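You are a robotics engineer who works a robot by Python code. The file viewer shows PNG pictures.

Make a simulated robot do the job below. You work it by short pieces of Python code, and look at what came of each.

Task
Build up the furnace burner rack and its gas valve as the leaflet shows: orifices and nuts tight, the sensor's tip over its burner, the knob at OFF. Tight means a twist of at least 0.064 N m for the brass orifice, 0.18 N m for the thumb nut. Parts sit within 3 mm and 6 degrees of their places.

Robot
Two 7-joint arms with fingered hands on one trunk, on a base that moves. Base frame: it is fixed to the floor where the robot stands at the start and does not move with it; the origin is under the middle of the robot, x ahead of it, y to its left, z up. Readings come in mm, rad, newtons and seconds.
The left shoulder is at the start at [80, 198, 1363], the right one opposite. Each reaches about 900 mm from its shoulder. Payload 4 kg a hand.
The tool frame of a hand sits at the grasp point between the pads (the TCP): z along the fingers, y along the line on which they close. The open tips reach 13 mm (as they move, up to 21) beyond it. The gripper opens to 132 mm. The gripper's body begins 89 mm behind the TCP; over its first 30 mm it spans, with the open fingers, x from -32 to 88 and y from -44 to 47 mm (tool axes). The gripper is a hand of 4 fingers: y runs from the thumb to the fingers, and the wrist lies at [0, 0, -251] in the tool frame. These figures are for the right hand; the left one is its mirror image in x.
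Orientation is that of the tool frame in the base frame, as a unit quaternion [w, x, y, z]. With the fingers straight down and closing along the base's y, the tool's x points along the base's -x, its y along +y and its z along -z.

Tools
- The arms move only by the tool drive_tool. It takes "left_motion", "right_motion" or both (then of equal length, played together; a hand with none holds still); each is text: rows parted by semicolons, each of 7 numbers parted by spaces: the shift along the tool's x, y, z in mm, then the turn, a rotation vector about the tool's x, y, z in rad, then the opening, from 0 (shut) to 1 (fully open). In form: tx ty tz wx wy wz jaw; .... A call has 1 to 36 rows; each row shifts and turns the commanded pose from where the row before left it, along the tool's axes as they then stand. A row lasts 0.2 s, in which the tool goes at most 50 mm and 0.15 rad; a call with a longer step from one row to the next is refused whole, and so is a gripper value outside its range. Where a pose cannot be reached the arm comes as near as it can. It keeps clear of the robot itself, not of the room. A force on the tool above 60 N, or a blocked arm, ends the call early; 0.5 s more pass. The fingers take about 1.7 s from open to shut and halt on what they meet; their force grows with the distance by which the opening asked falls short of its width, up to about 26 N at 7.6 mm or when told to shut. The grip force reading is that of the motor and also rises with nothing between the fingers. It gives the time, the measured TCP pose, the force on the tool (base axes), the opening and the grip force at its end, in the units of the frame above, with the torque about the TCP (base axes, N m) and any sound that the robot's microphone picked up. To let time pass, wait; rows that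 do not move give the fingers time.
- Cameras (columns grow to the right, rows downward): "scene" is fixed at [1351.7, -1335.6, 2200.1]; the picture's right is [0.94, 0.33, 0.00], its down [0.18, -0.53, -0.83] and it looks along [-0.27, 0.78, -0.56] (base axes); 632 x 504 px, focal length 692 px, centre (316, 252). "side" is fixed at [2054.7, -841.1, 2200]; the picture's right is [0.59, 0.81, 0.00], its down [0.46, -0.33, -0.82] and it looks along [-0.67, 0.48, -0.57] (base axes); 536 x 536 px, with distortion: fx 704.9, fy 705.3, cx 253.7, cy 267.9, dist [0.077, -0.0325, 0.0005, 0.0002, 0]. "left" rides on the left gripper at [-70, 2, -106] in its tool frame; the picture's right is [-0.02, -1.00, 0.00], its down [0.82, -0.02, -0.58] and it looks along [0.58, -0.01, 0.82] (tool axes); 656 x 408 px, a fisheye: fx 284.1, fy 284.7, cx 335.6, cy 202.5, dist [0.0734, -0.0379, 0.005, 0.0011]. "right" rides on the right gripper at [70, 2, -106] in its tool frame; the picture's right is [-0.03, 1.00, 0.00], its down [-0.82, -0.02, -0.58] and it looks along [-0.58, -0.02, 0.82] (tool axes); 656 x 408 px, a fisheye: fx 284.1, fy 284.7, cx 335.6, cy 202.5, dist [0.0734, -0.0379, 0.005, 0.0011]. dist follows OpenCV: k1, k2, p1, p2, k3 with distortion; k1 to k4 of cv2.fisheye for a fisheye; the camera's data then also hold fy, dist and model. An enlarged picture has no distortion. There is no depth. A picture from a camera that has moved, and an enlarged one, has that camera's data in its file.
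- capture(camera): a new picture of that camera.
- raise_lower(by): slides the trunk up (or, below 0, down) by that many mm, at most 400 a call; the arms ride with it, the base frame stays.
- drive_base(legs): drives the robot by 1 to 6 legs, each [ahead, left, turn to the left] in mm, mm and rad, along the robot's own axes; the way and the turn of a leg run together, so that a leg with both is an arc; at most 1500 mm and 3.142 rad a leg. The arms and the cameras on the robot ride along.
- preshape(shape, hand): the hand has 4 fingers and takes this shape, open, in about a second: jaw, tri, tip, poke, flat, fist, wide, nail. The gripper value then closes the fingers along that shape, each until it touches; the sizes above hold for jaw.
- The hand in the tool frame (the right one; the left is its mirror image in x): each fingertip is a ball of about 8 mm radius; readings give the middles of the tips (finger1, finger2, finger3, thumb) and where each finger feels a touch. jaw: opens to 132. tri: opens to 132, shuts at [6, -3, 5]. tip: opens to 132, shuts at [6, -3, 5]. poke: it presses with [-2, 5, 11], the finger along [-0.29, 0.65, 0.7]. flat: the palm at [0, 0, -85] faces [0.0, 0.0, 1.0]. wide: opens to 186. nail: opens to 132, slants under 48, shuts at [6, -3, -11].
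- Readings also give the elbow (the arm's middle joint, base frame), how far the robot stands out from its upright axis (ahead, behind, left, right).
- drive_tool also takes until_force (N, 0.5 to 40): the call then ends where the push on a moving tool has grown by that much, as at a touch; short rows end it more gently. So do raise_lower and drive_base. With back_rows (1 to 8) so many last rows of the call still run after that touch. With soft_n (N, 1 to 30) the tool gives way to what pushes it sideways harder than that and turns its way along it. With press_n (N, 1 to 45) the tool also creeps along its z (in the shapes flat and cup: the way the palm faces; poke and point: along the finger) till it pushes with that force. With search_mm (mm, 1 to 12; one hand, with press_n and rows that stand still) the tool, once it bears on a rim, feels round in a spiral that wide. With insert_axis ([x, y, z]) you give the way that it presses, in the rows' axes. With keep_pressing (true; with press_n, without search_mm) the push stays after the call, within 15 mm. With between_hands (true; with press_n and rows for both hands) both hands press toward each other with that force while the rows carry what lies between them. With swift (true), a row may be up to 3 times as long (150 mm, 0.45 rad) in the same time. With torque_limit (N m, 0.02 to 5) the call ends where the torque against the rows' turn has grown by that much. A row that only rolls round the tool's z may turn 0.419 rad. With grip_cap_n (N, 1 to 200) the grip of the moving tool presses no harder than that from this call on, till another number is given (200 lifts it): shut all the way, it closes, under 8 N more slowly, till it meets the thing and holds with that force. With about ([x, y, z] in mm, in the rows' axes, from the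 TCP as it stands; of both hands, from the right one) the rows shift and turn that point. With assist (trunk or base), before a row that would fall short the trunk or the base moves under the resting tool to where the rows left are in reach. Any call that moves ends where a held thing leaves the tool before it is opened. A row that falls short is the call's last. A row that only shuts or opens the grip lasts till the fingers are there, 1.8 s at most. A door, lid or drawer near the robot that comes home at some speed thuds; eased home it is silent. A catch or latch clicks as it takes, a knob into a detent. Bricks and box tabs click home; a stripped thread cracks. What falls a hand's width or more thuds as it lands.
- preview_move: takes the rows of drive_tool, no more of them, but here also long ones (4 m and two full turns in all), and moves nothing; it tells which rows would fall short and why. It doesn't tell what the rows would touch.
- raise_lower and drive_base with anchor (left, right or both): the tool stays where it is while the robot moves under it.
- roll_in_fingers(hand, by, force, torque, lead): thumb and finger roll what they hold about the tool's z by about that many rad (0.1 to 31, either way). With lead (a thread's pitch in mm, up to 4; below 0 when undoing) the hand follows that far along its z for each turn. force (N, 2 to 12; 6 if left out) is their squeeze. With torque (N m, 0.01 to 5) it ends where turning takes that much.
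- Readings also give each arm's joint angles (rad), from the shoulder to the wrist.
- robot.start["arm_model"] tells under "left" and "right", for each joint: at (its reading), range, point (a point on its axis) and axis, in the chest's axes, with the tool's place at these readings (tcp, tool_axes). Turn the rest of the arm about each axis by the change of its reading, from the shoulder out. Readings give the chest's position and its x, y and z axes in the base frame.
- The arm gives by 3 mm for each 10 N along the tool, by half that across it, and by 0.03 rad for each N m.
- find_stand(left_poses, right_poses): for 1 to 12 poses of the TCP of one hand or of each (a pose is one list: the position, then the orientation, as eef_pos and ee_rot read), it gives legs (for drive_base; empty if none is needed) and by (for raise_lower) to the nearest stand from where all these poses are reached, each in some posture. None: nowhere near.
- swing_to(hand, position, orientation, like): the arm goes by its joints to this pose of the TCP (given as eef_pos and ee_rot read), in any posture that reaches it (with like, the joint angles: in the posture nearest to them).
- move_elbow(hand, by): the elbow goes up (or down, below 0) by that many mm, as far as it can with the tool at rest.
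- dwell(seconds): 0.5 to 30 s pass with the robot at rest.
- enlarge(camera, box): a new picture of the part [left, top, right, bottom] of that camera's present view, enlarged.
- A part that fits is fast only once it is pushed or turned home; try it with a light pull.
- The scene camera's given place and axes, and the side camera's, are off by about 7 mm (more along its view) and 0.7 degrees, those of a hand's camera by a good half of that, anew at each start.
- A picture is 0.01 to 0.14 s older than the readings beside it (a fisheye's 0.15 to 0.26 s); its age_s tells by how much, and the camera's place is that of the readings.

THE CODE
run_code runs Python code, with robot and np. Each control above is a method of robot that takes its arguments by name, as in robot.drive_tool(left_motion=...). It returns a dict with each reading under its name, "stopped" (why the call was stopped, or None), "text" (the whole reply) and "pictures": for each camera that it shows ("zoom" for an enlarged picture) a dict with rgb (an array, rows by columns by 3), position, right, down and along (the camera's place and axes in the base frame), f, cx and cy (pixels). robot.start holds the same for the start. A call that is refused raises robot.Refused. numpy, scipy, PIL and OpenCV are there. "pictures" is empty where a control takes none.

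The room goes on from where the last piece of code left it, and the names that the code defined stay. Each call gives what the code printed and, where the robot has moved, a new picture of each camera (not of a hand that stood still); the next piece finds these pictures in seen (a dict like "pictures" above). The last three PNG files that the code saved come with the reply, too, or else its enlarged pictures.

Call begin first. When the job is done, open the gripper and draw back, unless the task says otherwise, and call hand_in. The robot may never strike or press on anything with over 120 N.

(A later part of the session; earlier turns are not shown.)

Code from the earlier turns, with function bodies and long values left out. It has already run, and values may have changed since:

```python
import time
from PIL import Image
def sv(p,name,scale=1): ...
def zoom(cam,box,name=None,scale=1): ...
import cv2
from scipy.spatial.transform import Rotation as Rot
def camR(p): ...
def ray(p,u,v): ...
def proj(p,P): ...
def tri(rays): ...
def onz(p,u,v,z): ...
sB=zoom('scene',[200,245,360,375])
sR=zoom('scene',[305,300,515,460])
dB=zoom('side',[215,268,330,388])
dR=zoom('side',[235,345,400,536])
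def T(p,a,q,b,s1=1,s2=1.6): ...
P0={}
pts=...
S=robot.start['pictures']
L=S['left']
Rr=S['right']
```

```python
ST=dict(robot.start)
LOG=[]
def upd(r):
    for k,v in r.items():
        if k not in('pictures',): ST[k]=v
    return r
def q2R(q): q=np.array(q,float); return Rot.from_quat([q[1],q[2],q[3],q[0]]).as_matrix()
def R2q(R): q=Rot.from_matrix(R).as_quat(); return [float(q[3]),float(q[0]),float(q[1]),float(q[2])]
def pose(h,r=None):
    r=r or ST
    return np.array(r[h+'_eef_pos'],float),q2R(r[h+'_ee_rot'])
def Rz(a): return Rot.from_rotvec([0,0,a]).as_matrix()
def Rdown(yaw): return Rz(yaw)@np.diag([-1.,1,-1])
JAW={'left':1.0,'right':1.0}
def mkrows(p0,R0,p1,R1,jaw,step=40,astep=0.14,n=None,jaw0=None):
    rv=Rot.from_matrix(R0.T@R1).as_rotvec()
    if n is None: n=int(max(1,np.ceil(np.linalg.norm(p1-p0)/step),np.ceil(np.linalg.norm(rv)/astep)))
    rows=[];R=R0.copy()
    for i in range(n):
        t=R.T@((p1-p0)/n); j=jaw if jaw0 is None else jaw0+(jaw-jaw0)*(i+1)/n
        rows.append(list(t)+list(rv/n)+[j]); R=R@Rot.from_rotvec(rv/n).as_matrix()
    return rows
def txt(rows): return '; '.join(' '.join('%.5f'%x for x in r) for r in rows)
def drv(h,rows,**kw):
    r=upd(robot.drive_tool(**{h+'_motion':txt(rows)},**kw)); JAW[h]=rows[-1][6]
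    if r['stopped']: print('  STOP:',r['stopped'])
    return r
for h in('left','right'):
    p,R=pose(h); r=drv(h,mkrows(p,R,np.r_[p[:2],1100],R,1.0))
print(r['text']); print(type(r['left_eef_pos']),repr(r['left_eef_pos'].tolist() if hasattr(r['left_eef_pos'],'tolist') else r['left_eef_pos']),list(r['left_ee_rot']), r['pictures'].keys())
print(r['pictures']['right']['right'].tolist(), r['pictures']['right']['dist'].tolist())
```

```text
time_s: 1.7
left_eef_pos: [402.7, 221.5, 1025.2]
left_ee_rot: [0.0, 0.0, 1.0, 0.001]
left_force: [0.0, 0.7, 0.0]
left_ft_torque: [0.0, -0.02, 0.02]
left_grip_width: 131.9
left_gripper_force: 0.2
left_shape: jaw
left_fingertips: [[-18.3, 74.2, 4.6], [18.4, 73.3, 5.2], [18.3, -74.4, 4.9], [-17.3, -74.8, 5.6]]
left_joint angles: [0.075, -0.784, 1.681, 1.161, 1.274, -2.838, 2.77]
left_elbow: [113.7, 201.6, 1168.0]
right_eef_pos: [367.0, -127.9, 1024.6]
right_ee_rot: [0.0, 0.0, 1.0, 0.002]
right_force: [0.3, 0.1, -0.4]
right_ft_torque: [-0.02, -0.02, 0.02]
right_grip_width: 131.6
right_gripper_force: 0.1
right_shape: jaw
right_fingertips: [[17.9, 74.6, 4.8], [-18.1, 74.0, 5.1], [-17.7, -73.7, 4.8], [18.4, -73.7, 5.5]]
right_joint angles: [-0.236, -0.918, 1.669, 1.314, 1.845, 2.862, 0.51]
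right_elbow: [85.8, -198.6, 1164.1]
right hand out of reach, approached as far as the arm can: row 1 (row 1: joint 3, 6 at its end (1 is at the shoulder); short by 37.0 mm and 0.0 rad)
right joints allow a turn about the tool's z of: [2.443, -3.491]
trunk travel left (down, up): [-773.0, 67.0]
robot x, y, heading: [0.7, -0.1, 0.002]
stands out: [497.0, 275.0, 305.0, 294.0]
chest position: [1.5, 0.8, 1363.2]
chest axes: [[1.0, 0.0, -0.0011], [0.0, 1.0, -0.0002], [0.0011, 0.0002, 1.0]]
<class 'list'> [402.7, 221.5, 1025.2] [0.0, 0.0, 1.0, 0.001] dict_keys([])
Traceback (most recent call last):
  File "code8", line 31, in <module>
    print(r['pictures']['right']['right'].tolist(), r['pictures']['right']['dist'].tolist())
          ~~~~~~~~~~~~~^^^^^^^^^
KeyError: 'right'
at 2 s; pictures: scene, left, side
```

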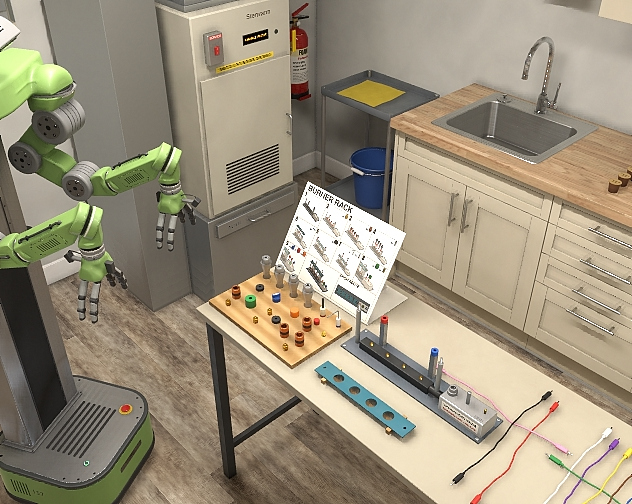

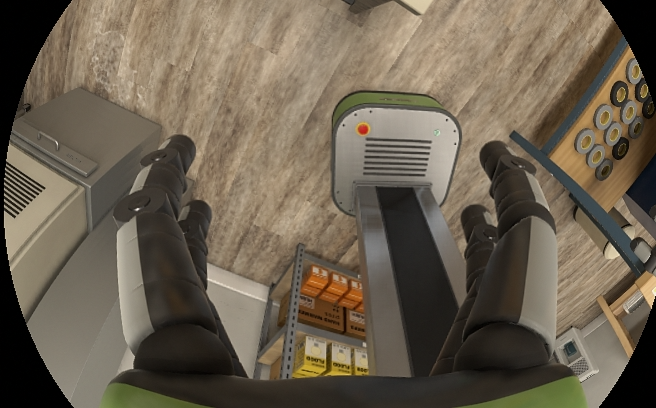

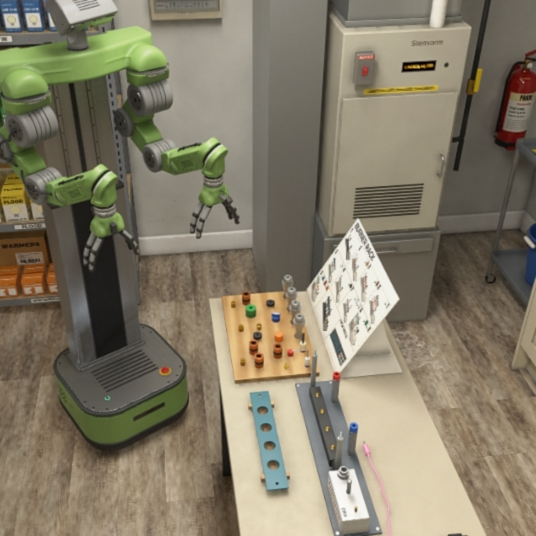

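```python
from scipy.optimize import least_squares
AM=robot.start['arm_model']
def fk(h,q,allpts=False):
    m=AM[h]; R=np.eye(3); t=np.zeros(3); pts=[];axs=[]
    for i in range(7):
        p=np.array(m['point'][i]); a=np.array(m['axis'][i]); a=a/np.linalg.norm(a)
        pts.append(R@p+t); axs.append(R@a)
        th=q[i]-m['at'][i]; K=np.array([[0,-a[2],a[1]],[a[2],0,-a[0]],[-a[1],a[0],0]])
        Ri=np.eye(3)+np.sin(th)*K+(1-np.cos(th))*K@K
        t=R@(p-Ri@p)+t; R=R@Ri
    P=R@np.array(m['tcp'])+t; Rt=R@np.array(m['tool_axes']).T
    return (P,Rt,np.array(pts),np.array(axs)) if allpts else (P,Rt)
def ik(h,P,R,q0,marg=0.03,it=60):
    rg=np.array(AM[h]['range']); lo,hi=rg[:,0]+marg,rg[:,1]-marg
    q=np.clip(np.array(q0,float),lo,hi)
    for k in range(it):
        p,Rt,pts,ax=fk(h,q,True)
        e=np.r_[(P-p)/300,Rot.from_matrix(R@Rt.T).as_rotvec()]
        if np.linalg.norm(e)<5e-4: break
        J=np.r_[np.cross(ax,p-pts).T/300,ax.T]
        free=np.ones(7,bool)
        for _ in range(3):
            Jf=J*free; dq=Jf.T@np.linalg.solve(Jf@Jf.T+1e-3*np.eye(6),e)
            bad=((q<=lo+1e-9)&(dq<0))|((q>=hi-1e-9)&(dq>0))
            if not bad.any(): break
            free&=~bad
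        dq*=min(1,0.4/max(1e-9,abs(dq).max())); q=np.clip(q+dq,lo,hi)
    return q,np.linalg.norm(e)*300
print(fk('left',ST['left_joint angles']))
rs=np.random.RandomState(0)
h='right'
print('rows: tcp z rel chest; cols: horizontal distance from shoulder', list(range(150,700,50)))
for dz in (-300,-350,-400,-450,-500,-550,-600):
    s=''
    for d in range(150,700,50):
        best=1e9
        for q0 in ([0,-.5,1.2,1.0,1.5,2.3,.5],[0,0,.5,1.,1.,1.5,0],[0,-1,1,1.5,1.2,2.,0]):
            q,e=ik(h,np.array([78.5+d,-197.7,dz]),Rdown(0),q0)
            if e<best: best=e;qb=q
        s+=' %5s'%('%.2f'%qb[5] if best<1 else '-')
    print(dz,s)
```

```text
(array([ 400.4,  221.6, -335.3]), array([[-1., -0.,  0.],
       [-0.,  1.,  0.],
       [-0.,  0., -1.]]))
rows: tcp z rel chest; cols: horizontal distance from shoulder [150, 200, 250, 300, 350, 400, 450, 500, 550, 600, 650]
-300      -     -     -     -     -     -  2.76  2.76  2.71  2.65     -
-350      -     -  2.83  2.83  2.80  2.77  2.77  2.67  2.65  2.42     -
-400   2.79  2.76  2.77  2.71  2.70  2.66  2.60  2.75  2.49  2.10     -
-450   2.55  2.63  2.48  2.74  2.68  2.70  2.40  2.28  2.26  1.94     -
-500   2.10  2.45  2.26  2.28  2.28  2.24  2.36  2.21  2.02     -     -
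-550   1.91  2.20  2.26  2.07  2.07  2.20  2.11  1.88  1.75     -     -
-600   1.85  1.93  2.00  2.01  2.01  1.96  1.78  1.66     -     -     -
at 2 s; pictures: none, as the robot has not moved
```

```python
r=upd(robot.raise_lower(by=60)); print(r['stopped'],r['chest position'],r['left_eef_pos'],r['right_eef_pos'])
r=upd(robot.drive_base(legs=[[0,0,1.075],[0,-740,0]])); print(r['text'])
```

```text
None [1.9, 0.4, 1420.0] [402.1, 222.0, 1086.3] [367.3, -127.4, 1083.4]
time_s: 10.1
left_eef_pos: [648.0, 102.0, 1084.9]
left_ee_rot: [0.001, -0.507, 0.862, 0.001]
left_force: [-0.5, 0.4, -0.2]
left_ft_torque: [-0.03, -0.03, -0.04]
left_grip_width: 131.9
left_gripper_force: 0.1
left_shape: jaw
left_fingertips: [[-18.3, 74.2, 4.6], [18.4, 73.3, 5.2], [18.3, -74.4, 4.9], [-17.3, -74.8, 5.6]]
left_joint angles: [0.073, -0.784, 1.679, 1.169, 1.295, -2.861, 2.791]
left_elbow: [528.8, -158.7, 1223.7]
right_eef_pos: [937.1, -97.8, 1083.8]
right_ee_rot: [0.003, -0.508, 0.861, 0.003]
right_force: [0.0, -0.6, -0.1]
right_ft_torque: [0.05, 0.01, -0.05]
right_grip_width: 131.6
right_gripper_force: 0.1
right_shape: jaw
right_fingertips: [[17.9, 74.6, 4.8], [-18.1, 74.0, 5.1], [-17.7, -73.7, 4.8], [18.4, -73.7, 5.5]]
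right_joint angles: [-0.236, -0.929, 1.677, 1.319, 1.859, 2.85, 0.524]
right_elbow: [861.2, -375.5, 1223.0]
trunk travel left (down, up): [-830.0, 10.0]
robot x, y, heading: [649.3, -358.6, 1.067]
stands out: [496.0, 275.0, 306.0, 293.0]
chest position: [649.0, -354.8, 1421.3]
chest axes: [[0.4842, 0.8749, -0.001], [-0.8749, 0.4842, -0.0013], [-0.0007, 0.0016, 1.0]]
at 10 s; pictures: scene, right, left, side
```

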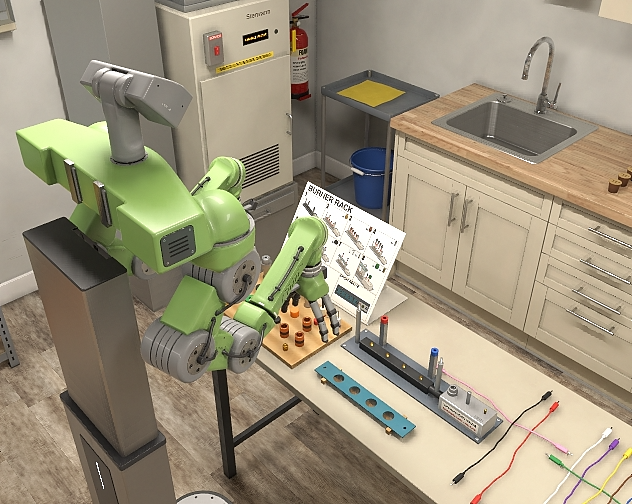

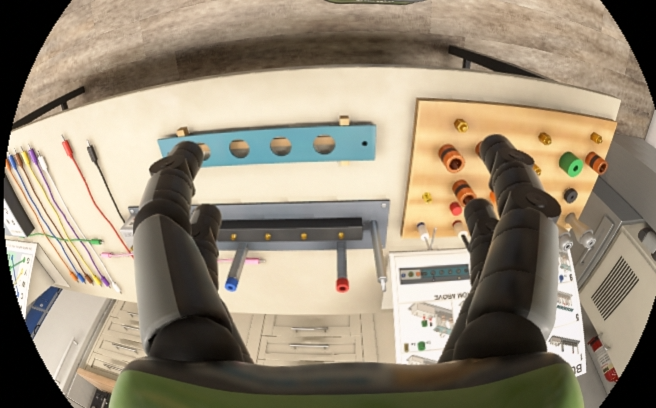

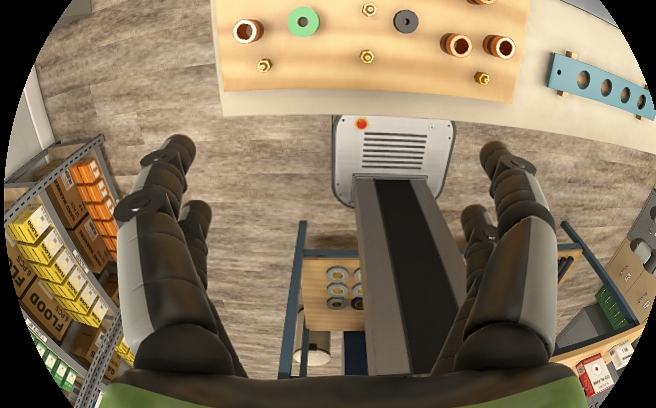

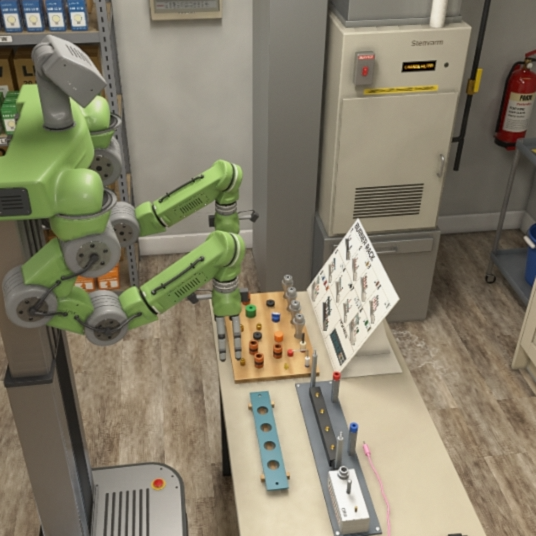

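```python
r=upd(robot.drive_base(legs=[[150,0,0.008]])); print(r['stopped'],r['robot x, y, heading'])
r=upd(robot.preshape(shape='tip',hand='right')); print(r['text'])
r=upd(robot.preshape(shape='nail',hand='left')); print(r['left_fingertips'])
c=robot.capture(camera='right'); print(c.keys()); p=c['pictures']['right']; print({k:(v.tolist() if hasattr(v,'tolist') else v) for k,v in p.items() if k!='rgb'})
z=zoom('right',[236,102,436,302]);print({k:(v.tolist() if hasattr(v,'tolist') else v) for k,v in z.items() if k!='rgb'})
z=zoom('side',[160,170,340,380],'a.png',1.5)
```

```text
None [721.1, -229.1, 1.074]
time_s: 13.2
left_eef_pos: [716.6, 233.1, 1086.6]
left_ee_rot: [0.001, -0.512, 0.859, 0.002]
left_force: [0.4, -0.3, -0.2]
left_ft_torque: [-0.01, -0.01, -0.02]
left_grip_width: 131.9
left_gripper_force: 0.1
left_shape: jaw
left_fingertips: [[-18.3, 74.2, 4.6], [18.4, 73.3, 5.2], [18.3, -74.4, 4.9], [-17.3, -74.8, 5.6]]
left_joint angles: [0.075, -0.785, 1.679, 1.169, 1.295, -2.861, 2.791]
left_elbow: [598.6, -31.8, 1225.3]
right_eef_pos: [1008.3, 34.2, 1085.9]
right_ee_rot: [0.003, -0.511, 0.859, 0.004]
right_force: [-0.7, 0.6, -0.7]
right_ft_torque: [0.01, -0.02, 0.02]
right_grip_width: 131.6
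right_gripper_force: 0.0
right_shape: tip
right_fingertips: [[17.9, 74.6, 4.8], [-18.1, 74.0, 5.1], [-17.7, -73.7, 4.8], [18.4, -73.7, 5.5]]
right_joint angles: [-0.237, -0.929, 1.677, 1.319, 1.857, 2.85, 0.524]
right_elbow: [935.3, -243.2, 1220.2]
trunk travel left (down, up): [-830.0, 10.0]
robot x, y, heading: [721.0, -229.3, 1.074]
stands out: [496.0, 275.0, 305.0, 294.0]
chest position: [721.2, -225.5, 1421.4]
chest axes: [[0.4762, 0.8793, -0.0007], [-0.8793, 0.4762, -0.0001], [0.0002, 0.0007, 1.0]]
[[-18.3, 74.2, 4.6], [18.4, 73.3, 5.2], [18.3, -74.4, 4.9], [-17.3, -74.8, 5.6]]
dict_keys(['stopped', 'text', 'taken', 'pictures'])
{'position': [971.6, -26.4, 1190.6], 'right': [-0.8669, 0.4985, 0.0055], 'down': [0.4068, 0.701, 0.5858], 'along': [0.2881, 0.5101, -0.8104], 'f': 284.1, 'cx': 335.6, 'cy': 202.5, 'fy': 284.7, 'dist': [0.0734, -0.0379, 0.005, 0.0011], 'model': 'fisheye', 'age_s': 0.196}
{'position': [971.6, -26.4, 1190.6], 'right': [-0.8669, 0.4985, 0.0055], 'down': [0.4068, 0.701, 0.5858], 'along': [0.2881, 0.5101, -0.8104], 'f': 869.3, 'cx': 326.5, 'cy': 329.6, 'age_s': 0.196}
at 14 s; pictures: scene, right, left, side, a.png
```

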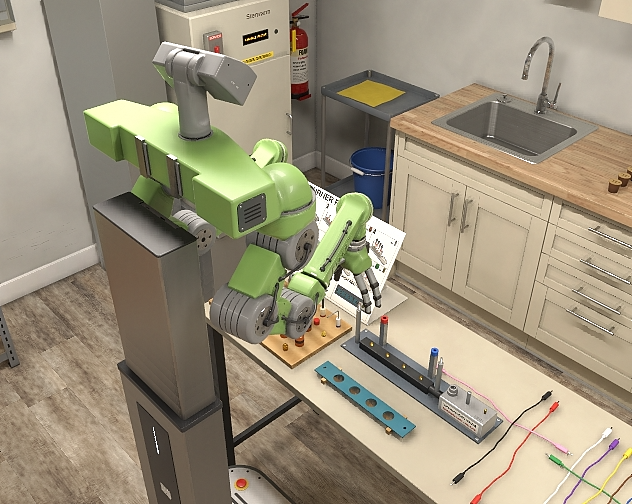

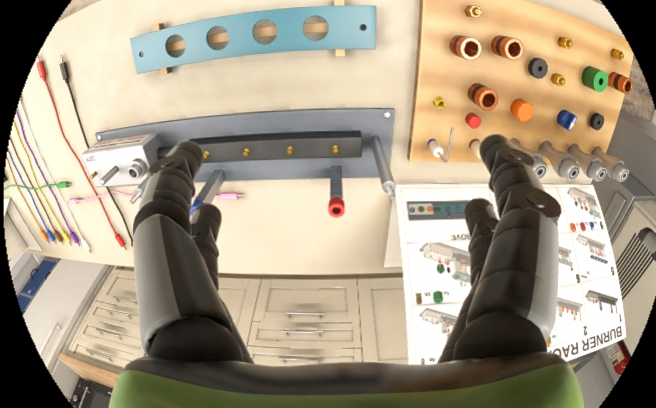

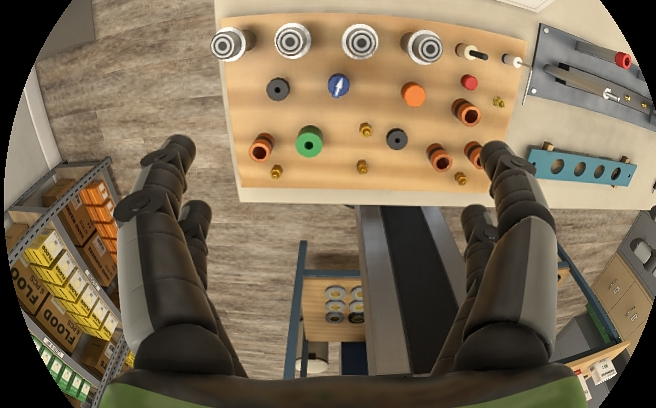

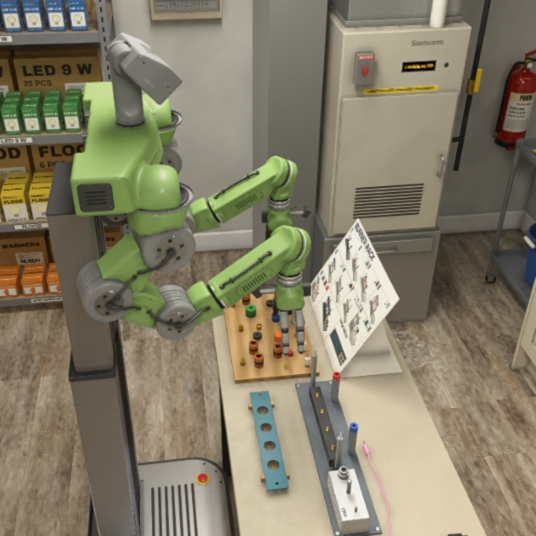

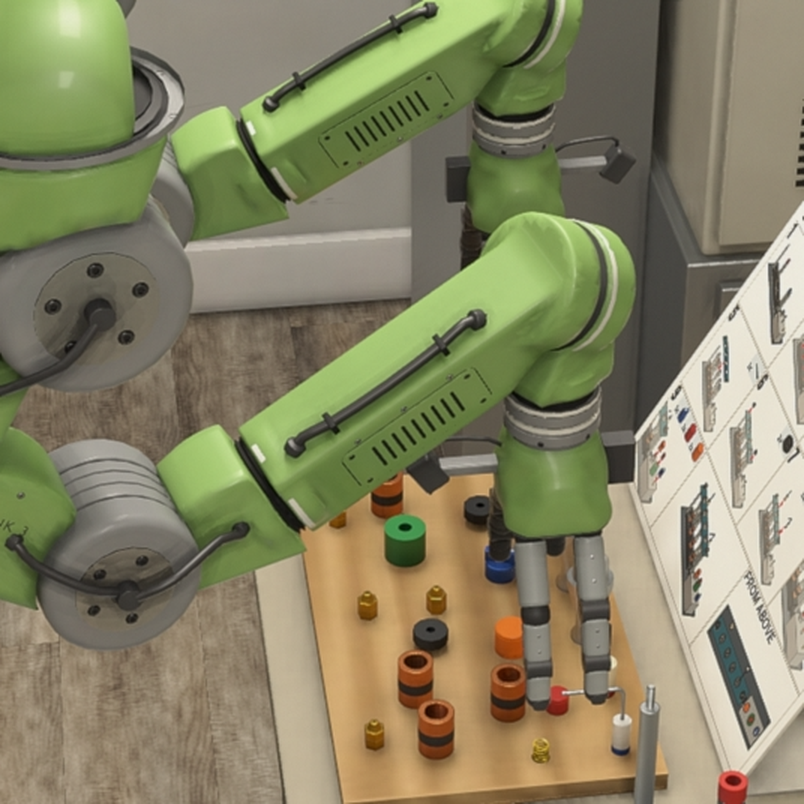

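```python
def grip(h,j,n=1,**kw): return drv(h,[[0,0,0,0,0,0,j]]*n,**kw)
for h in('right','left'):
    print(h,ST[h+'_shape'])
    for j in (0.7,0.5,0.4,0.3,0.2,0.1,0.0):
        r=grip(h,j); print(j,r[h+'_grip_width'],r[h+'_fingertips'],r[h+'_gripper_force'],r['time_s'])
    r=grip(h,0.2)
print(r['text'])
```

```text
right tip
0.7 91.6 [[17.8, 54.2, 5.4], [-17.6, 54.0, 6.1], [-17.8, -54.4, 6.7], [18.0, -54.0, 6.4]] 0.1 16.2
0.5 65.7 [[18.7, 40.5, 5.3], [-18.4, 41.0, 4.5], [-18.2, -40.9, 4.8], [18.4, -41.8, 4.4]] 0.0 17.6
0.4 51.8 [[17.9, 34.2, 4.8], [-17.7, 34.3, 4.3], [-18.3, -34.8, 4.9], [17.2, -34.0, 4.8]] 0.1 18.8
0.3 39.7 [[18.0, 27.2, 5.6], [-18.0, 26.5, 5.2], [-18.6, -27.0, 5.7], [17.6, -27.7, 5.2]] 0.1 19.8
0.2 26.9 [[18.1, 20.7, 5.2], [-18.1, 21.0, 4.1], [-17.9, -21.4, 4.3], [18.6, -20.5, 4.6]] 0.0 21.0
0.1 13.8 [[18.1, 14.0, 5.1], [-18.3, 13.7, 5.1], [-18.1, -14.4, 5.3], [18.2, -13.7, 5.7]] 0.0 22.2
0.0 0.0 [[17.9, 6.6, 5.2], [-18.3, 5.1, 3.9], [-18.7, -5.0, 3.8], [18.4, -2.8, 5.7]] 26.3 23.5
left nail
0.7 91.4 [[-18.4, 53.4, 4.7], [18.7, 53.8, 5.2], [18.1, -54.6, 5.4], [-18.1, -54.0, 5.3]] 0.1 26.3
0.5 66.1 [[-17.8, 41.0, 0.9], [18.5, 40.9, 1.5], [18.3, -41.2, 0.5], [-18.4, -41.0, 1.0]] 0.0 27.3
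0.4 52.5 [[-17.8, 32.3, -8.2], [18.7, 32.5, -8.0], [18.0, -32.3, -7.9], [-18.2, -34.7, -5.7]] 0.1 28.4
0.3 40.8 [[-18.1, 28.1, -11.1], [18.2, 27.8, -11.7], [18.2, -28.7, -11.5], [-17.1, -28.4, -11.6]] 0.0 29.4
0.2 25.4 [[-18.1, 21.1, -11.3], [18.1, 21.5, -11.4], [17.7, -20.6, -10.4], [-18.4, -21.3, -9.8]] 0.1 30.7
0.1 12.9 [[-18.0, 14.4, -11.0], [18.1, 13.8, -10.5], [18.4, -13.6, -11.3], [-18.3, -15.0, -10.9]] 0.0 31.9
0.0 0.0 [[-17.8, 4.7, -10.5], [18.7, 5.7, -10.8], [18.1, -5.9, -10.7], [-17.7, -6.0, -11.7]] 25.7 33.0
time_s: 34.2
left_eef_pos: [716.8, 233.4, 1086.5]
left_ee_rot: [0.001, -0.512, 0.859, 0.002]
left_force: [0.0, -0.3, 0.5]
left_mean force: [0.11, -0.1, -0.17]
left_ft_torque: [0.04, -0.01, -0.03]
left_grip_width: 24.7
left_gripper_force: 0.1
left_shape: nail
left_fingertips: [[-17.7, 21.2, -10.0], [17.7, 20.4, -11.1], [17.8, -21.3, -11.1], [-17.7, -21.1, -11.0]]
left_joint angles: [0.075, -0.784, 1.679, 1.169, 1.295, -2.861, 2.791]
left_elbow: [598.6, -31.8, 1225.3]
right_eef_pos: [1007.5, 35.0, 1083.9]
right_ee_rot: [0.002, -0.511, 0.859, 0.004]
right_force: [1.1, 0.9, -0.8]
right_mean force: [-0.03, 0.16, 0.01]
right_ft_torque: [0.0, 0.01, 0.01]
right_grip_width: 26.4
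right_gripper_force: 0.1
right_shape: tip
right_fingertips: [[17.6, 20.4, 5.9], [-18.1, 21.4, 4.8], [-17.8, -22.0, 4.6], [17.8, -21.0, 5.6]]
right_joint angles: [-0.237, -0.929, 1.674, 1.323, 1.859, 2.848, 0.524]
right_elbow: [938.2, -245.7, 1220.9]
left joints allow a turn about the tool's z of: [0.0, 0.0]
trunk travel left (down, up): [-830.0, 10.0]
robot x, y, heading: [721.0, -229.3, 1.074]
stands out: [496.0, 275.0, 293.0, 294.0]
chest position: [721.3, -225.2, 1421.4]
chest axes: [[0.4762, 0.8793, -0.001], [-0.8793, 0.4762, -0.0001], [0.0004, 0.001, 1.0]]
at 34 s; pictures: scene, right, left, side
```

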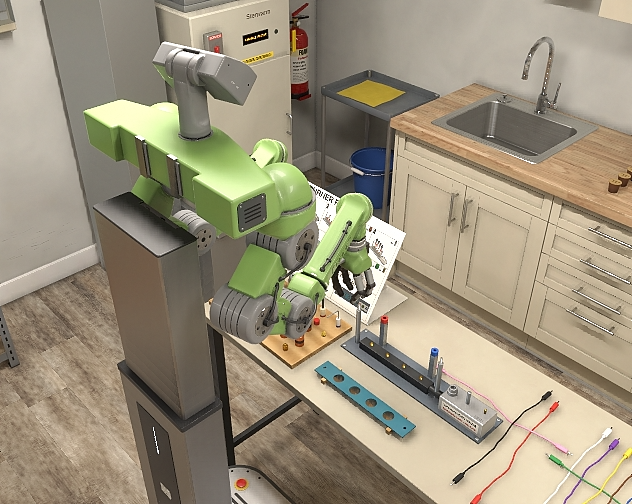

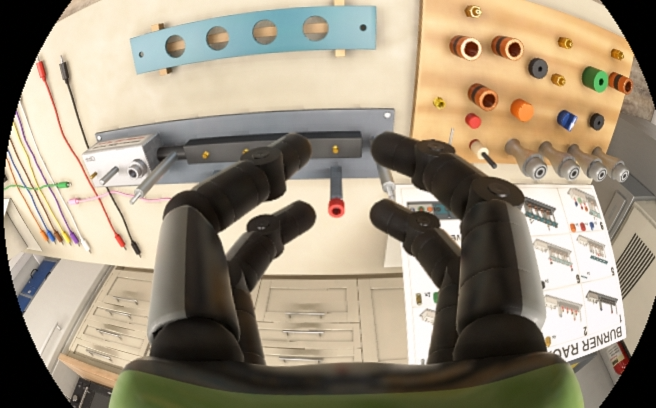

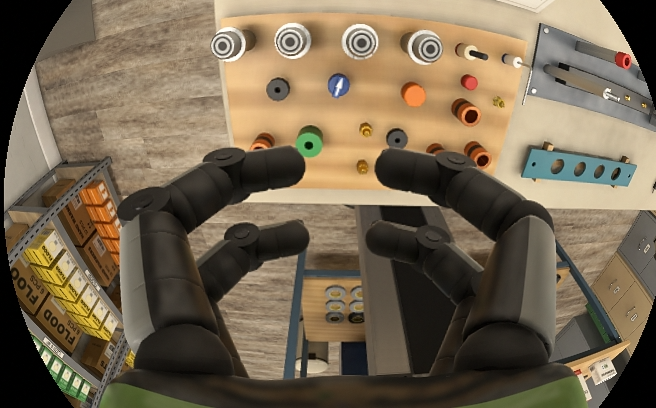

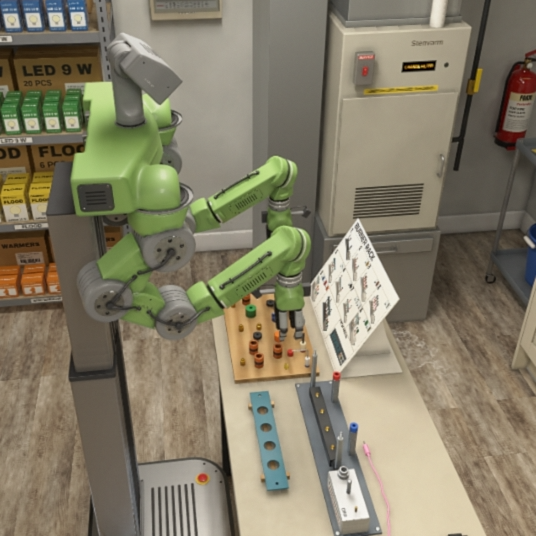

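```python
from scipy import ndimage as ndi
from PIL import ImageDraw
np.set_printoptions(precision=2,suppress=True,linewidth=170)
def orth(R): U,_,V=np.linalg.svd(R); return U@V
CAL={k:np.zeros(6) for k in('left','right','scene','side')}   # correction in camera frame: t(mm), rotvec
SIZE={'left':(656,408),'right':(656,408),'scene':(632,504),'side':(536,536)}
def corr(p,cam,c=None):
    c=CAL[cam] if c is None else c
    R0=p.get('R0'); 
    if R0 is None: R0=orth(camR(p)); t0=np.array(p['position'],float)
    else: t0=p['t0']
    R=R0@Rot.from_rotvec(c[3:]).as_matrix(); q=dict(p); q.update(R0=R0,t0=t0,cam=cam,position=t0+R0@c[:3],right=R[:,0],down=R[:,1],along=R[:,2]); return q
def cap(cam): return corr(robot.capture(camera=cam)['pictures'][cam],cam)
def look(full,P,half=25,minbox=None):
    cam=full['cam'];W,H=SIZE[cam]
    u,v=proj(full,P); d=np.linalg.norm(np.array(P)-full['position']); s=max(half/d*full['f']*1.15,(minbox or max(W,H)/6)/2)
    s=min(s,H/2-1)
    if not(0<u<W and 0<v<H): return None
    u=np.clip(u,s,W-s);v=np.clip(v,s,H-s)
    return corr(robot.enlarge(camera=cam,box=[float(u-s),float(v-s),float(u+s),float(v+s)])['pictures']['zoom'],cam)
def rect(p,P,half=20,res=0.1):
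    g=np.arange(-half,half+1e-6,res); X,Y=np.meshgrid(g,-g)
    uv=proj(p,np.c_[P[0]+X.ravel(),P[1]+Y.ravel(),np.full(X.size,P[2])]).astype(np.float32)
    return cv2.remap(p['rgb'],uv[:,0].reshape(X.shape),uv[:,1].reshape(X.shape),cv2.INTER_CUBIC)
def sheet(ims,name,cols=4,labels=None,size=None):
    if size: ims=[cv2.resize(i,(size,int(size*i.shape[0]/i.shape[1])),interpolation=cv2.INTER_AREA if i.shape[1]>size else cv2.INTER_CUBIC) for i in ims]
    h=max(i.shape[0] for i in ims);w=max(i.shape[1] for i in ims);rows=(len(ims)+cols-1)//cols
    out=np.zeros((rows*h,min(cols,len(ims))*w,3),np.uint8)
    for k,i in enumerate(ims):
        i=i.copy()
        if labels: cv2.putText(i,str(labels[k]),(3,14),0,0.5,(255,0,255),1,cv2.LINE_AA)
        out[k//cols*h:k//cols*h+i.shape[0],k%cols*w:k%cols*w+i.shape[1]]=i
    Image.fromarray(out).save(name)
fr=cap('right');fl=cap('left')
man={'bur1':((623,176),(226,45)),'bur2':((604,176),(290,41)),'bur3':((575,175),(360,42)),'bur4':((540,172),(430,47)),'green':((600,81),(309,145)),'nutA':((599,121),(277,90)),'nutB':((541,68),(398,141)),'slB':((512,48),(444,161)),'slD':((487,98),(471,114)),'orange':((523,110),(415,95)),'red':((474,121),(470,83)),'redS':((337,209),(628,61))}
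for k,(a,b) in man.items():
    P,e=tri([ray(fr,*a),ray(fl,*b)]); print(k,P,e,P-P0[k])
```

```text
bur1 [648.73 330.88 916.16] [1.41 1.41] [ 48.9  -24.68  13.64]
bur2 [703.29 300.75 921.2 ] [2.64 2.64] [ 43.39 -21.53  18.02]
bur3 [759.8  271.15 917.94] [1.49 1.49] [ 40.33 -19.24  15.04]
bur4 [818.09 239.4  914.78] [2.82 2.82] [ 39.07 -18.84  12.37]
green [652.79 182.93 864.75] [1.2 1.2] [ 42.13 -17.37  11.79]
nutA [649.43 259.68 851.56] [2.31 2.31] [ 41.49 -20.29  11.87]
nutB [754.67 132.64 855.41] [2.42 2.42] [ 38.59 -16.91  16.5 ]
slB [800.25  86.92 871.39] [3.23 3.23] [ 37.82 -14.45   8.07]
slD [851.49 134.17 869.76] [3.93 3.93] [ 36.54 -16.33   7.35]
orange [796.25 180.11 853.78] [2.42 2.42] [ 39.14 -18.99   8.75]
red [869.39 165.95 849.65] [2.29 2.29] [ 35.04 -17.36  11.01]
redS [1073.25  153.57  924.95] [4.95 4.95] [ 29.79 -17.73  12.2 ]
at 34 s; pictures: none, as the robot has not moved
```

```python
ptsB={'bur1':((261,47),(538,64)),'bur2':((313,82),(563,151)),'bur3':((367,118),(591,243)),'bur4':((423,156),(620,340)),
'slA':((145,164),(239,185)),'slB':((333,311),(293,533)),'slC':((391,345),(331,625)),'slD':((420,287),(466,557)),
'green':((202,205),(273,284)),'nutA':((238,160),(413,243)),'nutB':((301,285),(321,475)),'orange':((372,251),(473,472)),'red':((458,291),(557,594)),
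'oA':((114,210),(147,237)),'oB':((220,277),(203,407)),'oC':((276,245),(332,396)),'oD':((336,382),(215,647)),'ign':((483,207),(650,466)),'spring':((484,337),(527,686)),
'bcFR':((362,469),(159,799)),'bcBR':((596,318),(763,744)),'bcFL':((40,217),(64,202))}
ptsR=pts
sB,sR,dB,dR=corr(sB,'scene'),corr(sR,'scene'),corr(dB,'side'),corr(dR,'side')
def camdir(p,u,v):
    o,d=ray(p,u,v); return camR(p).T@d
VIEWS=[]  # dict(cam,R0,t0,obs={name:(dir_cam,sigma_rad)})
def newview(p): 
    v=dict(cam=p['cam'],R0=p['R0'],t0=p['t0'],obs={}); VIEWS.append(v); return v
vs=newview(sB);vd=newview(dB);vr=newview(fr);vl=newview(fl)
for k,(a,b) in ptsB.items(): vs['obs'][k]=(camdir(sB,*a),1/2500); vd['obs'][k]=(camdir(dB,b[0]/1.6,b[1]/1.6),1/2500)
for k,(a,b) in ptsR.items(): vs['obs'][k]=(camdir(sR,*a),1/2500); vd['obs'][k]=(camdir(dR,b[0]/1.6,b[1]/1.6),1/2500)
for k,(a,b) in man.items(): vr['obs'][k]=(camdir(fr,*a),1.5/284); vl['obs'][k]=(camdir(fl,*b),1.5/284)
for k,a in {'st1':(335,150),'st2':(289,151),'st3':(247,153),'st4':(206,155),'plL':(363,28),'plR':(141,54),'boltFL':(387,115)}.items(): vr['obs'][k]=(camdir(fr,*a),1.5/284)
LM={k:P0[k]+[38,-18,12] for k in list(ptsB)+list(ptsR) if k in P0}
LM.update(bcFR=P0['bc_front_right']+[38,-18,12],bcBR=P0['bc_back_right']+[38,-18,12],bcFL=P0['bc_front_left']+[38,-18,12])
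def BA(views,sp=0.6,sr=0.0015,verbose=True):
    cnt={}
    for v in views:
        for k in v['obs']: cnt[k]=cnt.get(k,0)+1
    names=[k for k in cnt if cnt[k]>=2]; cams=list(CAL); ix={k:i for i,k in enumerate(names)}
    nv=len(views); 
    x0=np.r_[np.concatenate([CAL[c]*[1,1,1,1000,1000,1000] for c in cams]),np.zeros(6*nv),np.concatenate([LM[k] for k in names])]
    pre=[]
    for v in views:
        ks=[k for k in v['obs'] if k in ix]
        pre.append((ks,np.array([ix[k] for k in ks],int),np.array([v['obs'][k][0] for k in ks]),np.array([v['obs'][k][1] for k in ks])))
    def res(x,det=False):
        C=x[:24].reshape(4,6);V=x[24:24+6*nv].reshape(nv,6);Pp=x[24+6*nv:].reshape(-1,3);out=[];D=[]
        for i,c in enumerate(cams):
            out.append(C[i]/([4,4,4,7,7,7] if c in('left','right') else [7,7,15,12,12,12]))
        for j,v in enumerate(views):
            c=C[cams.index(v['cam'])]; mov=v['cam'] in('left','right')
            out.append(V[j]/([sp]*3+[sr*1000]*3 if mov else [.01]*6))
            Rn=Rot.from_rotvec(V[j,3:]/1000).as_matrix()
            R=Rn@v['R0']@Rot.from_rotvec(c[3:]/1000).as_matrix(); t=v['t0']+V[j,:3]+v['R0']@c[:3]
            ks,ii,dd,sg=pre[j]
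            if len(ks)==0: D.append(([],[]));continue
            q=(Pp[ii]-t)@R; dist=np.linalg.norm(q,axis=1); e=q/dist[:,None]-dd
            out.append((e/sg[:,None]).ravel()); D.append((ks,np.linalg.norm(e,axis=1)*dist))
        return D if det else np.concatenate(out)
    s=least_squares(res,x0,loss='soft_l1',f_scale=2.0,max_nfev=60)
    x=s.x
    for i,c in enumerate(cams): CAL[c]=x[6*i:6*i+6]/[1,1,1,1000,1000,1000]
    for k in names: LM[k]=x[24+6*nv+3*ix[k]:][:3].copy()
    D=res(x,True)
    if verbose:
        for i,c in enumerate(cams): print(c,x[6*i:6*i+6])
        for j,v in enumerate(views):
            ks,e=D[j]
            if len(ks): print(j,v['cam'],x[24+6*j:30+6*j],'n',len(ks),'rms %.2f'%np.sqrt(np.mean(e**2)),'worst',ks[int(np.argmax(e))],'%.2f'%e.max())
    return s,D
s,D=BA(VIEWS)
for k in LM: print(k,LM[k])
fr=cap('right');fl=cap('left')
ims=[];lab=[]
for f in (fr,fl):
    for k in ['bur2','bur4','green','nutB','slB','slD','orange','red','redS','st1','plL','oD']:
        z=look(f,LM[k],22)
        if z is None: continue
        ims.append(rect(z,LM[k],20,0.2));lab.append(k)
sheet(ims,'a.png',6,lab)
```

```text
left [-1.25  0.75  1.77 -1.8  -4.13 -0.61]
right [-0.21  1.97 -0.88 -0.74 -3.25 -2.62]
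scene [  2.24   5.61   5.28 -13.99  15.84   5.95]
side [ 1.53 -2.1  -5.25  2.73  5.25 -1.13]
0 scene [ 0. -0. -0. -0. -0. -0.] n 37 rms 0.43 worst bcFL 1.08
1 side [ 0.  0.  0.  0. -0. -0.] n 37 rms 0.40 worst bcFL 1.21
2 right [ 0.02  0.02  0.04 -0.06 -0.18  0.01] n 19 rms 2.02 worst bur2 4.47
3 left [-0.04 -0.02 -0.02  0.    0.18 -0.08] n 12 rms 1.52 worst redS 2.71
bur1 [645.59 331.59 916.4 ]
bur2 [701.6  301.44 915.05]
bur3 [758.69 271.02 913.65]
bur4 [816.74 239.43 912.86]
slA [592.66 206.83 873.02]
slB [797.35  87.18 872.17]
slC [850.22  66.69 871.21]
slD [849.51 135.04 871.31]
green [651.06 183.18 864.28]
nutA [649.74 260.61 851.81]
nutB [753.51 132.86 850.38]
orange [794.34 181.59 855.71]
red [869.06 166.76 848.31]
oA [584.1  162.82 857.82]
oB [693.94 115.23 856.12]
oC [721.67 162.57 857.94]
oD [819.51  32.12 855.67]
ign [876.28 206.83 901.57]
spring [904.02 123.73 847.14]
st1 [1052.22  112.11  855.55]
st2 [1104.6    83.8   855.36]
st3 [1156.73   55.58  854.05]
st4 [1210.34   26.73  853.98]
postL [1003.71  137.9   964.92]
postR [1259.06   -0.08  962.16]
redS [1074.26  154.32  921.16]
blueS [1233.13   69.04  919.86]
reg [1299.71  -22.89  892.9 ]
stem [1342.    -44.97  910.02]
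shaft [1388.68  -65.82  884.41]
plL [948.08  -2.32 833.07]
plR [1204.26 -142.59  833.13]
boltFR [1382.28 -108.99  820.46]
boltFL [972.15 113.6  823.38]
bcFR [859.05 -23.3  832.8 ]
bcBR [973.91 187.83 832.98]
bcFL [517.53 162.72 835.32]
at 34 s; pictures: a.png
```

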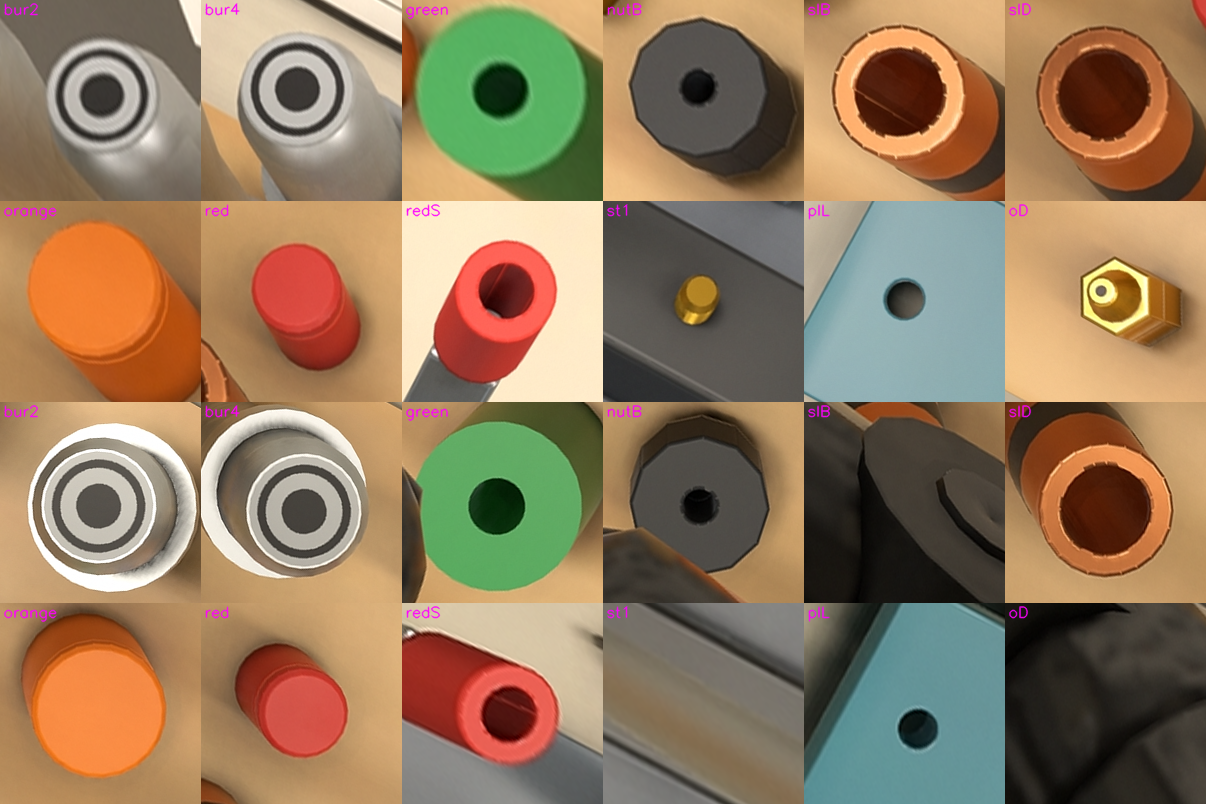

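```python
def fitcirc(p,P,r,search=5,pol=0,res=0.1,rtol=0.08,arc=None,dbg=None):
    half=r*(1+rtol)+search+2.5; im=rect(p,P,half,res); c0=(im.shape[0]-1)/2
    f=cv2.GaussianBlur(np.sqrt(im.astype(np.float32)+4)*16,(0,0),max(1.0,0.15/res))
    gx=cv2.Sobel(f,cv2.CV_32F,1,0)/8;gy=cv2.Sobel(f,cv2.CV_32F,0,1)/8
    th=np.linspace(0,2*np.pi,72,endpoint=False) if arc is None else np.linspace(arc[0],arc[1],48)
    cs,sn=np.cos(th),-np.sin(th)
    def rad(X,Y):
        X=X.astype(np.float32).reshape(-1,len(th));Y=Y.astype(np.float32).reshape(-1,len(th))
        g=cv2.remap(gx,X,Y,cv2.INTER_LINEAR)*cs[None,:,None]+cv2.remap(gy,X,Y,cv2.INTER_LINEAR)*sn[None,:,None]
        return np.maximum(pol*g.sum(2)/1.732,0) if pol else np.linalg.norm(g,axis=2)
    o=np.arange(-search,search+1e-6,0.2)/res; OX,OY=np.meshgrid(o,o); best=(-1,)
    for rr in r*np.linspace(1-rtol,1+rtol,max(3,int(2*r*rtol/0.2)+1))/res:
        sc=np.sqrt(rad(c0+OX.reshape(-1,1)+rr*cs,c0+OY.reshape(-1,1)+rr*sn)).mean(1); i=sc.argmax()
        if sc[i]>best[0]: best=(sc[i],c0+OX.ravel()[i],c0+OY.ravel()[i],rr)
    sc,cx,cy,rr=best
    for w in (0.6,0.4):
        d=np.arange(-w,w+1e-6,0.02)/res
        g=rad(cx+(rr+d[:,None])*cs,cy+(rr+d[:,None])*sn); i=g.argmax(0); gm=g.max(0)
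        ok=(i>0)&(i<len(d)-1)&(gm>0.25*np.median(gm))&(gm>0.4); e=d[i]
        A=np.c_[cs,sn,np.ones(len(th))]; m=ok.copy()
        if m.sum()<10: return None
        for _ in range(4):
            x=np.linalg.lstsq(A[m],e[m],rcond=None)[0]; rs_=e-A@x; m=ok&(abs(rs_)<max(0.12/res,2.0*np.std(rs_[m])))
            if m.sum()<10: return None
        cx+=x[0];cy+=x[1];rr+=x[2]
    C=np.array([P[0]+(cx-c0)*res,P[1]-(cy-c0)*res,P[2]])
    out=dict(C=C,r=rr*res,frac=m.mean(),rms=np.std(rs_[m])*res,sc=sc)
    if dbg is not None:
        im=im.copy()
        for k in range(len(th)):
            if m[k]: cv2.circle(im,(int(round(cx+rr*cs[k])),int(round(cy+rr*sn[k]))),1,(0,255,255),-1)
        cv2.drawMarker(im,(int(round(cx)),int(round(cy))),(255,0,255),cv2.MARKER_CROSS,10); dbg.append(im)
    return out
LM['plH1']=LM['plL']+(LM['plR']-LM['plL'])*(54/294);LM['plH2']=LM['plL']+(LM['plR']-LM['plL'])*(116/294)
LM['plH3']=LM['plL']+(LM['plR']-LM['plL'])*(178/294);LM['plH4']=LM['plL']+(LM['plR']-LM['plL'])*(240/294)
CIRC={'bur1':(4.5,1),'bur2':(4.5,1),'bur3':(4.5,1),'bur4':(4.5,1),'green':(5.6,1),'nutA':(3.5,1),'nutB':(3.5,1),'slA':(9,1),'slB':(9,1),'slC':(9,1),'slD':(9,1),'redS':(5.5,1),'blueS':(4.5,1),'plL':(4.1,1),'plR':(4.1,1),'red':(8.7,0),'orange':(13.2,0)}
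def survey(cam,names=None,search=5,dbg=None,lab=None,add=True,maxang=62):
    f=cap(cam); v=dict(cam=cam,R0=f['R0'],t0=f['t0'],obs={},rad={})
    for k in (names or CIRC):
        r,pol=CIRC[k]; d=LM[k]-f['position']; dist=np.linalg.norm(d)
        if np.degrees(np.arccos(d@f['along']/dist))>maxang or -d[2]/dist<0.4: continue
        z=look(f,LM[k],r+search+3)
        if z is None: continue
        dd=[]; o=fitcirc(z,LM[k],r,search,pol,rtol=0.12,dbg=dd)
        if o is None: continue
        good=o['frac']>0.7 and o['rms']<0.13*max(1,dist/700) and o['sc']>1.2
        if dbg is not None: dbg.append(dd[0]); lab.append('%s %s %.2f %.2f %.2f %.1f'%(k,'+' if good else 'X',o['r'],o['frac'],o['rms'],o['sc']))
        if good:
            q=camR(f).T@(o['C']-f['position']); v['obs'][k]=(q/np.linalg.norm(q),0.12/dist+0.3/(f['f']*6)*0.5); v['rad'][k]=o['r']
    if add: VIEWS.append(v)
    return v
ims=[];lab=[];t=time.time()
v1=survey('right',dbg=ims,lab=lab,add=False);v2=survey('left',dbg=ims,lab=lab,add=False)
print(time.time()-t); print('\n'.join(lab)); sheet(ims,'a.png',7,[l[:8] for l in lab],size=180)
print(robot.preview_move(left_motion='0 0 0 0 0 -3.0 0.2')['text'])
```

```text
52.51001334190369
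bur1 + 4.29 0.88 0.06 4.5
bur2 + 4.33 0.96 0.05 4.6
bur3 + 4.37 0.99 0.04 4.8
bur4 + 4.43 1.00 0.04 5.3
green X 5.23 0.97 0.14 4.3
nutA X 3.04 0.65 0.09 3.0
nutB + 3.28 0.96 0.06 4.1
slA X 8.53 0.96 0.18 3.7
slB X 8.83 0.56 0.06 4.8
slC X 8.89 0.60 0.06 5.0
slD X 8.95 0.67 0.10 4.3
redS + 5.57 0.90 0.04 4.3
blueS X 4.07 0.78 0.19 1.2
plL + 3.80 0.83 0.05 4.5
plR + 4.06 0.88 0.05 4.0
red + 8.87 0.81 0.05 3.1
orange + 13.42 0.79 0.06 2.6
bur1 + 4.46 1.00 0.03 5.3
bur2 + 4.47 1.00 0.03 5.2
bur3 + 4.48 1.00 0.03 5.2
bur4 + 4.48 1.00 0.03 5.3
green + 5.62 1.00 0.02 6.1
nutA X 3.79 0.90 0.20 3.7
nutB + 3.40 0.81 0.12 3.9
slA X 7.97 0.47 0.12 1.9
slB X 9.62 0.46 0.18 0.9
slC + 8.92 0.85 0.06 5.2
slD X 9.04 0.93 0.14 5.1
plL + 3.88 1.00 0.04 5.1
plR X 3.75 0.64 0.07 4.0
red + 8.88 0.79 0.06 3.3
orange + 13.37 0.83 0.06 2.9
left hand would fall short: row 1 (row 1: joint 3, 6, 7 at its end (1 is at the shoulder); short by 2.0 mm and 2.81 rad; no clear posture reaches the last pose from here; it does with the base 0.0 mm ahead and 100.0 to the left; it does with the tool turned by [0.157, 0.209, 0.0] rad about the base axes; with assist the robot looks for a place from which the rows are in reach)
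left fingertips at the last pose, as now bent (base frame): [[723.0, 206.0, 1097.0], [745.0, 235.0, 1097.0], [711.0, 260.0, 1097.0], [689.0, 231.0, 1097.0]]
at 34 s; pictures: scene, side, a.png
```

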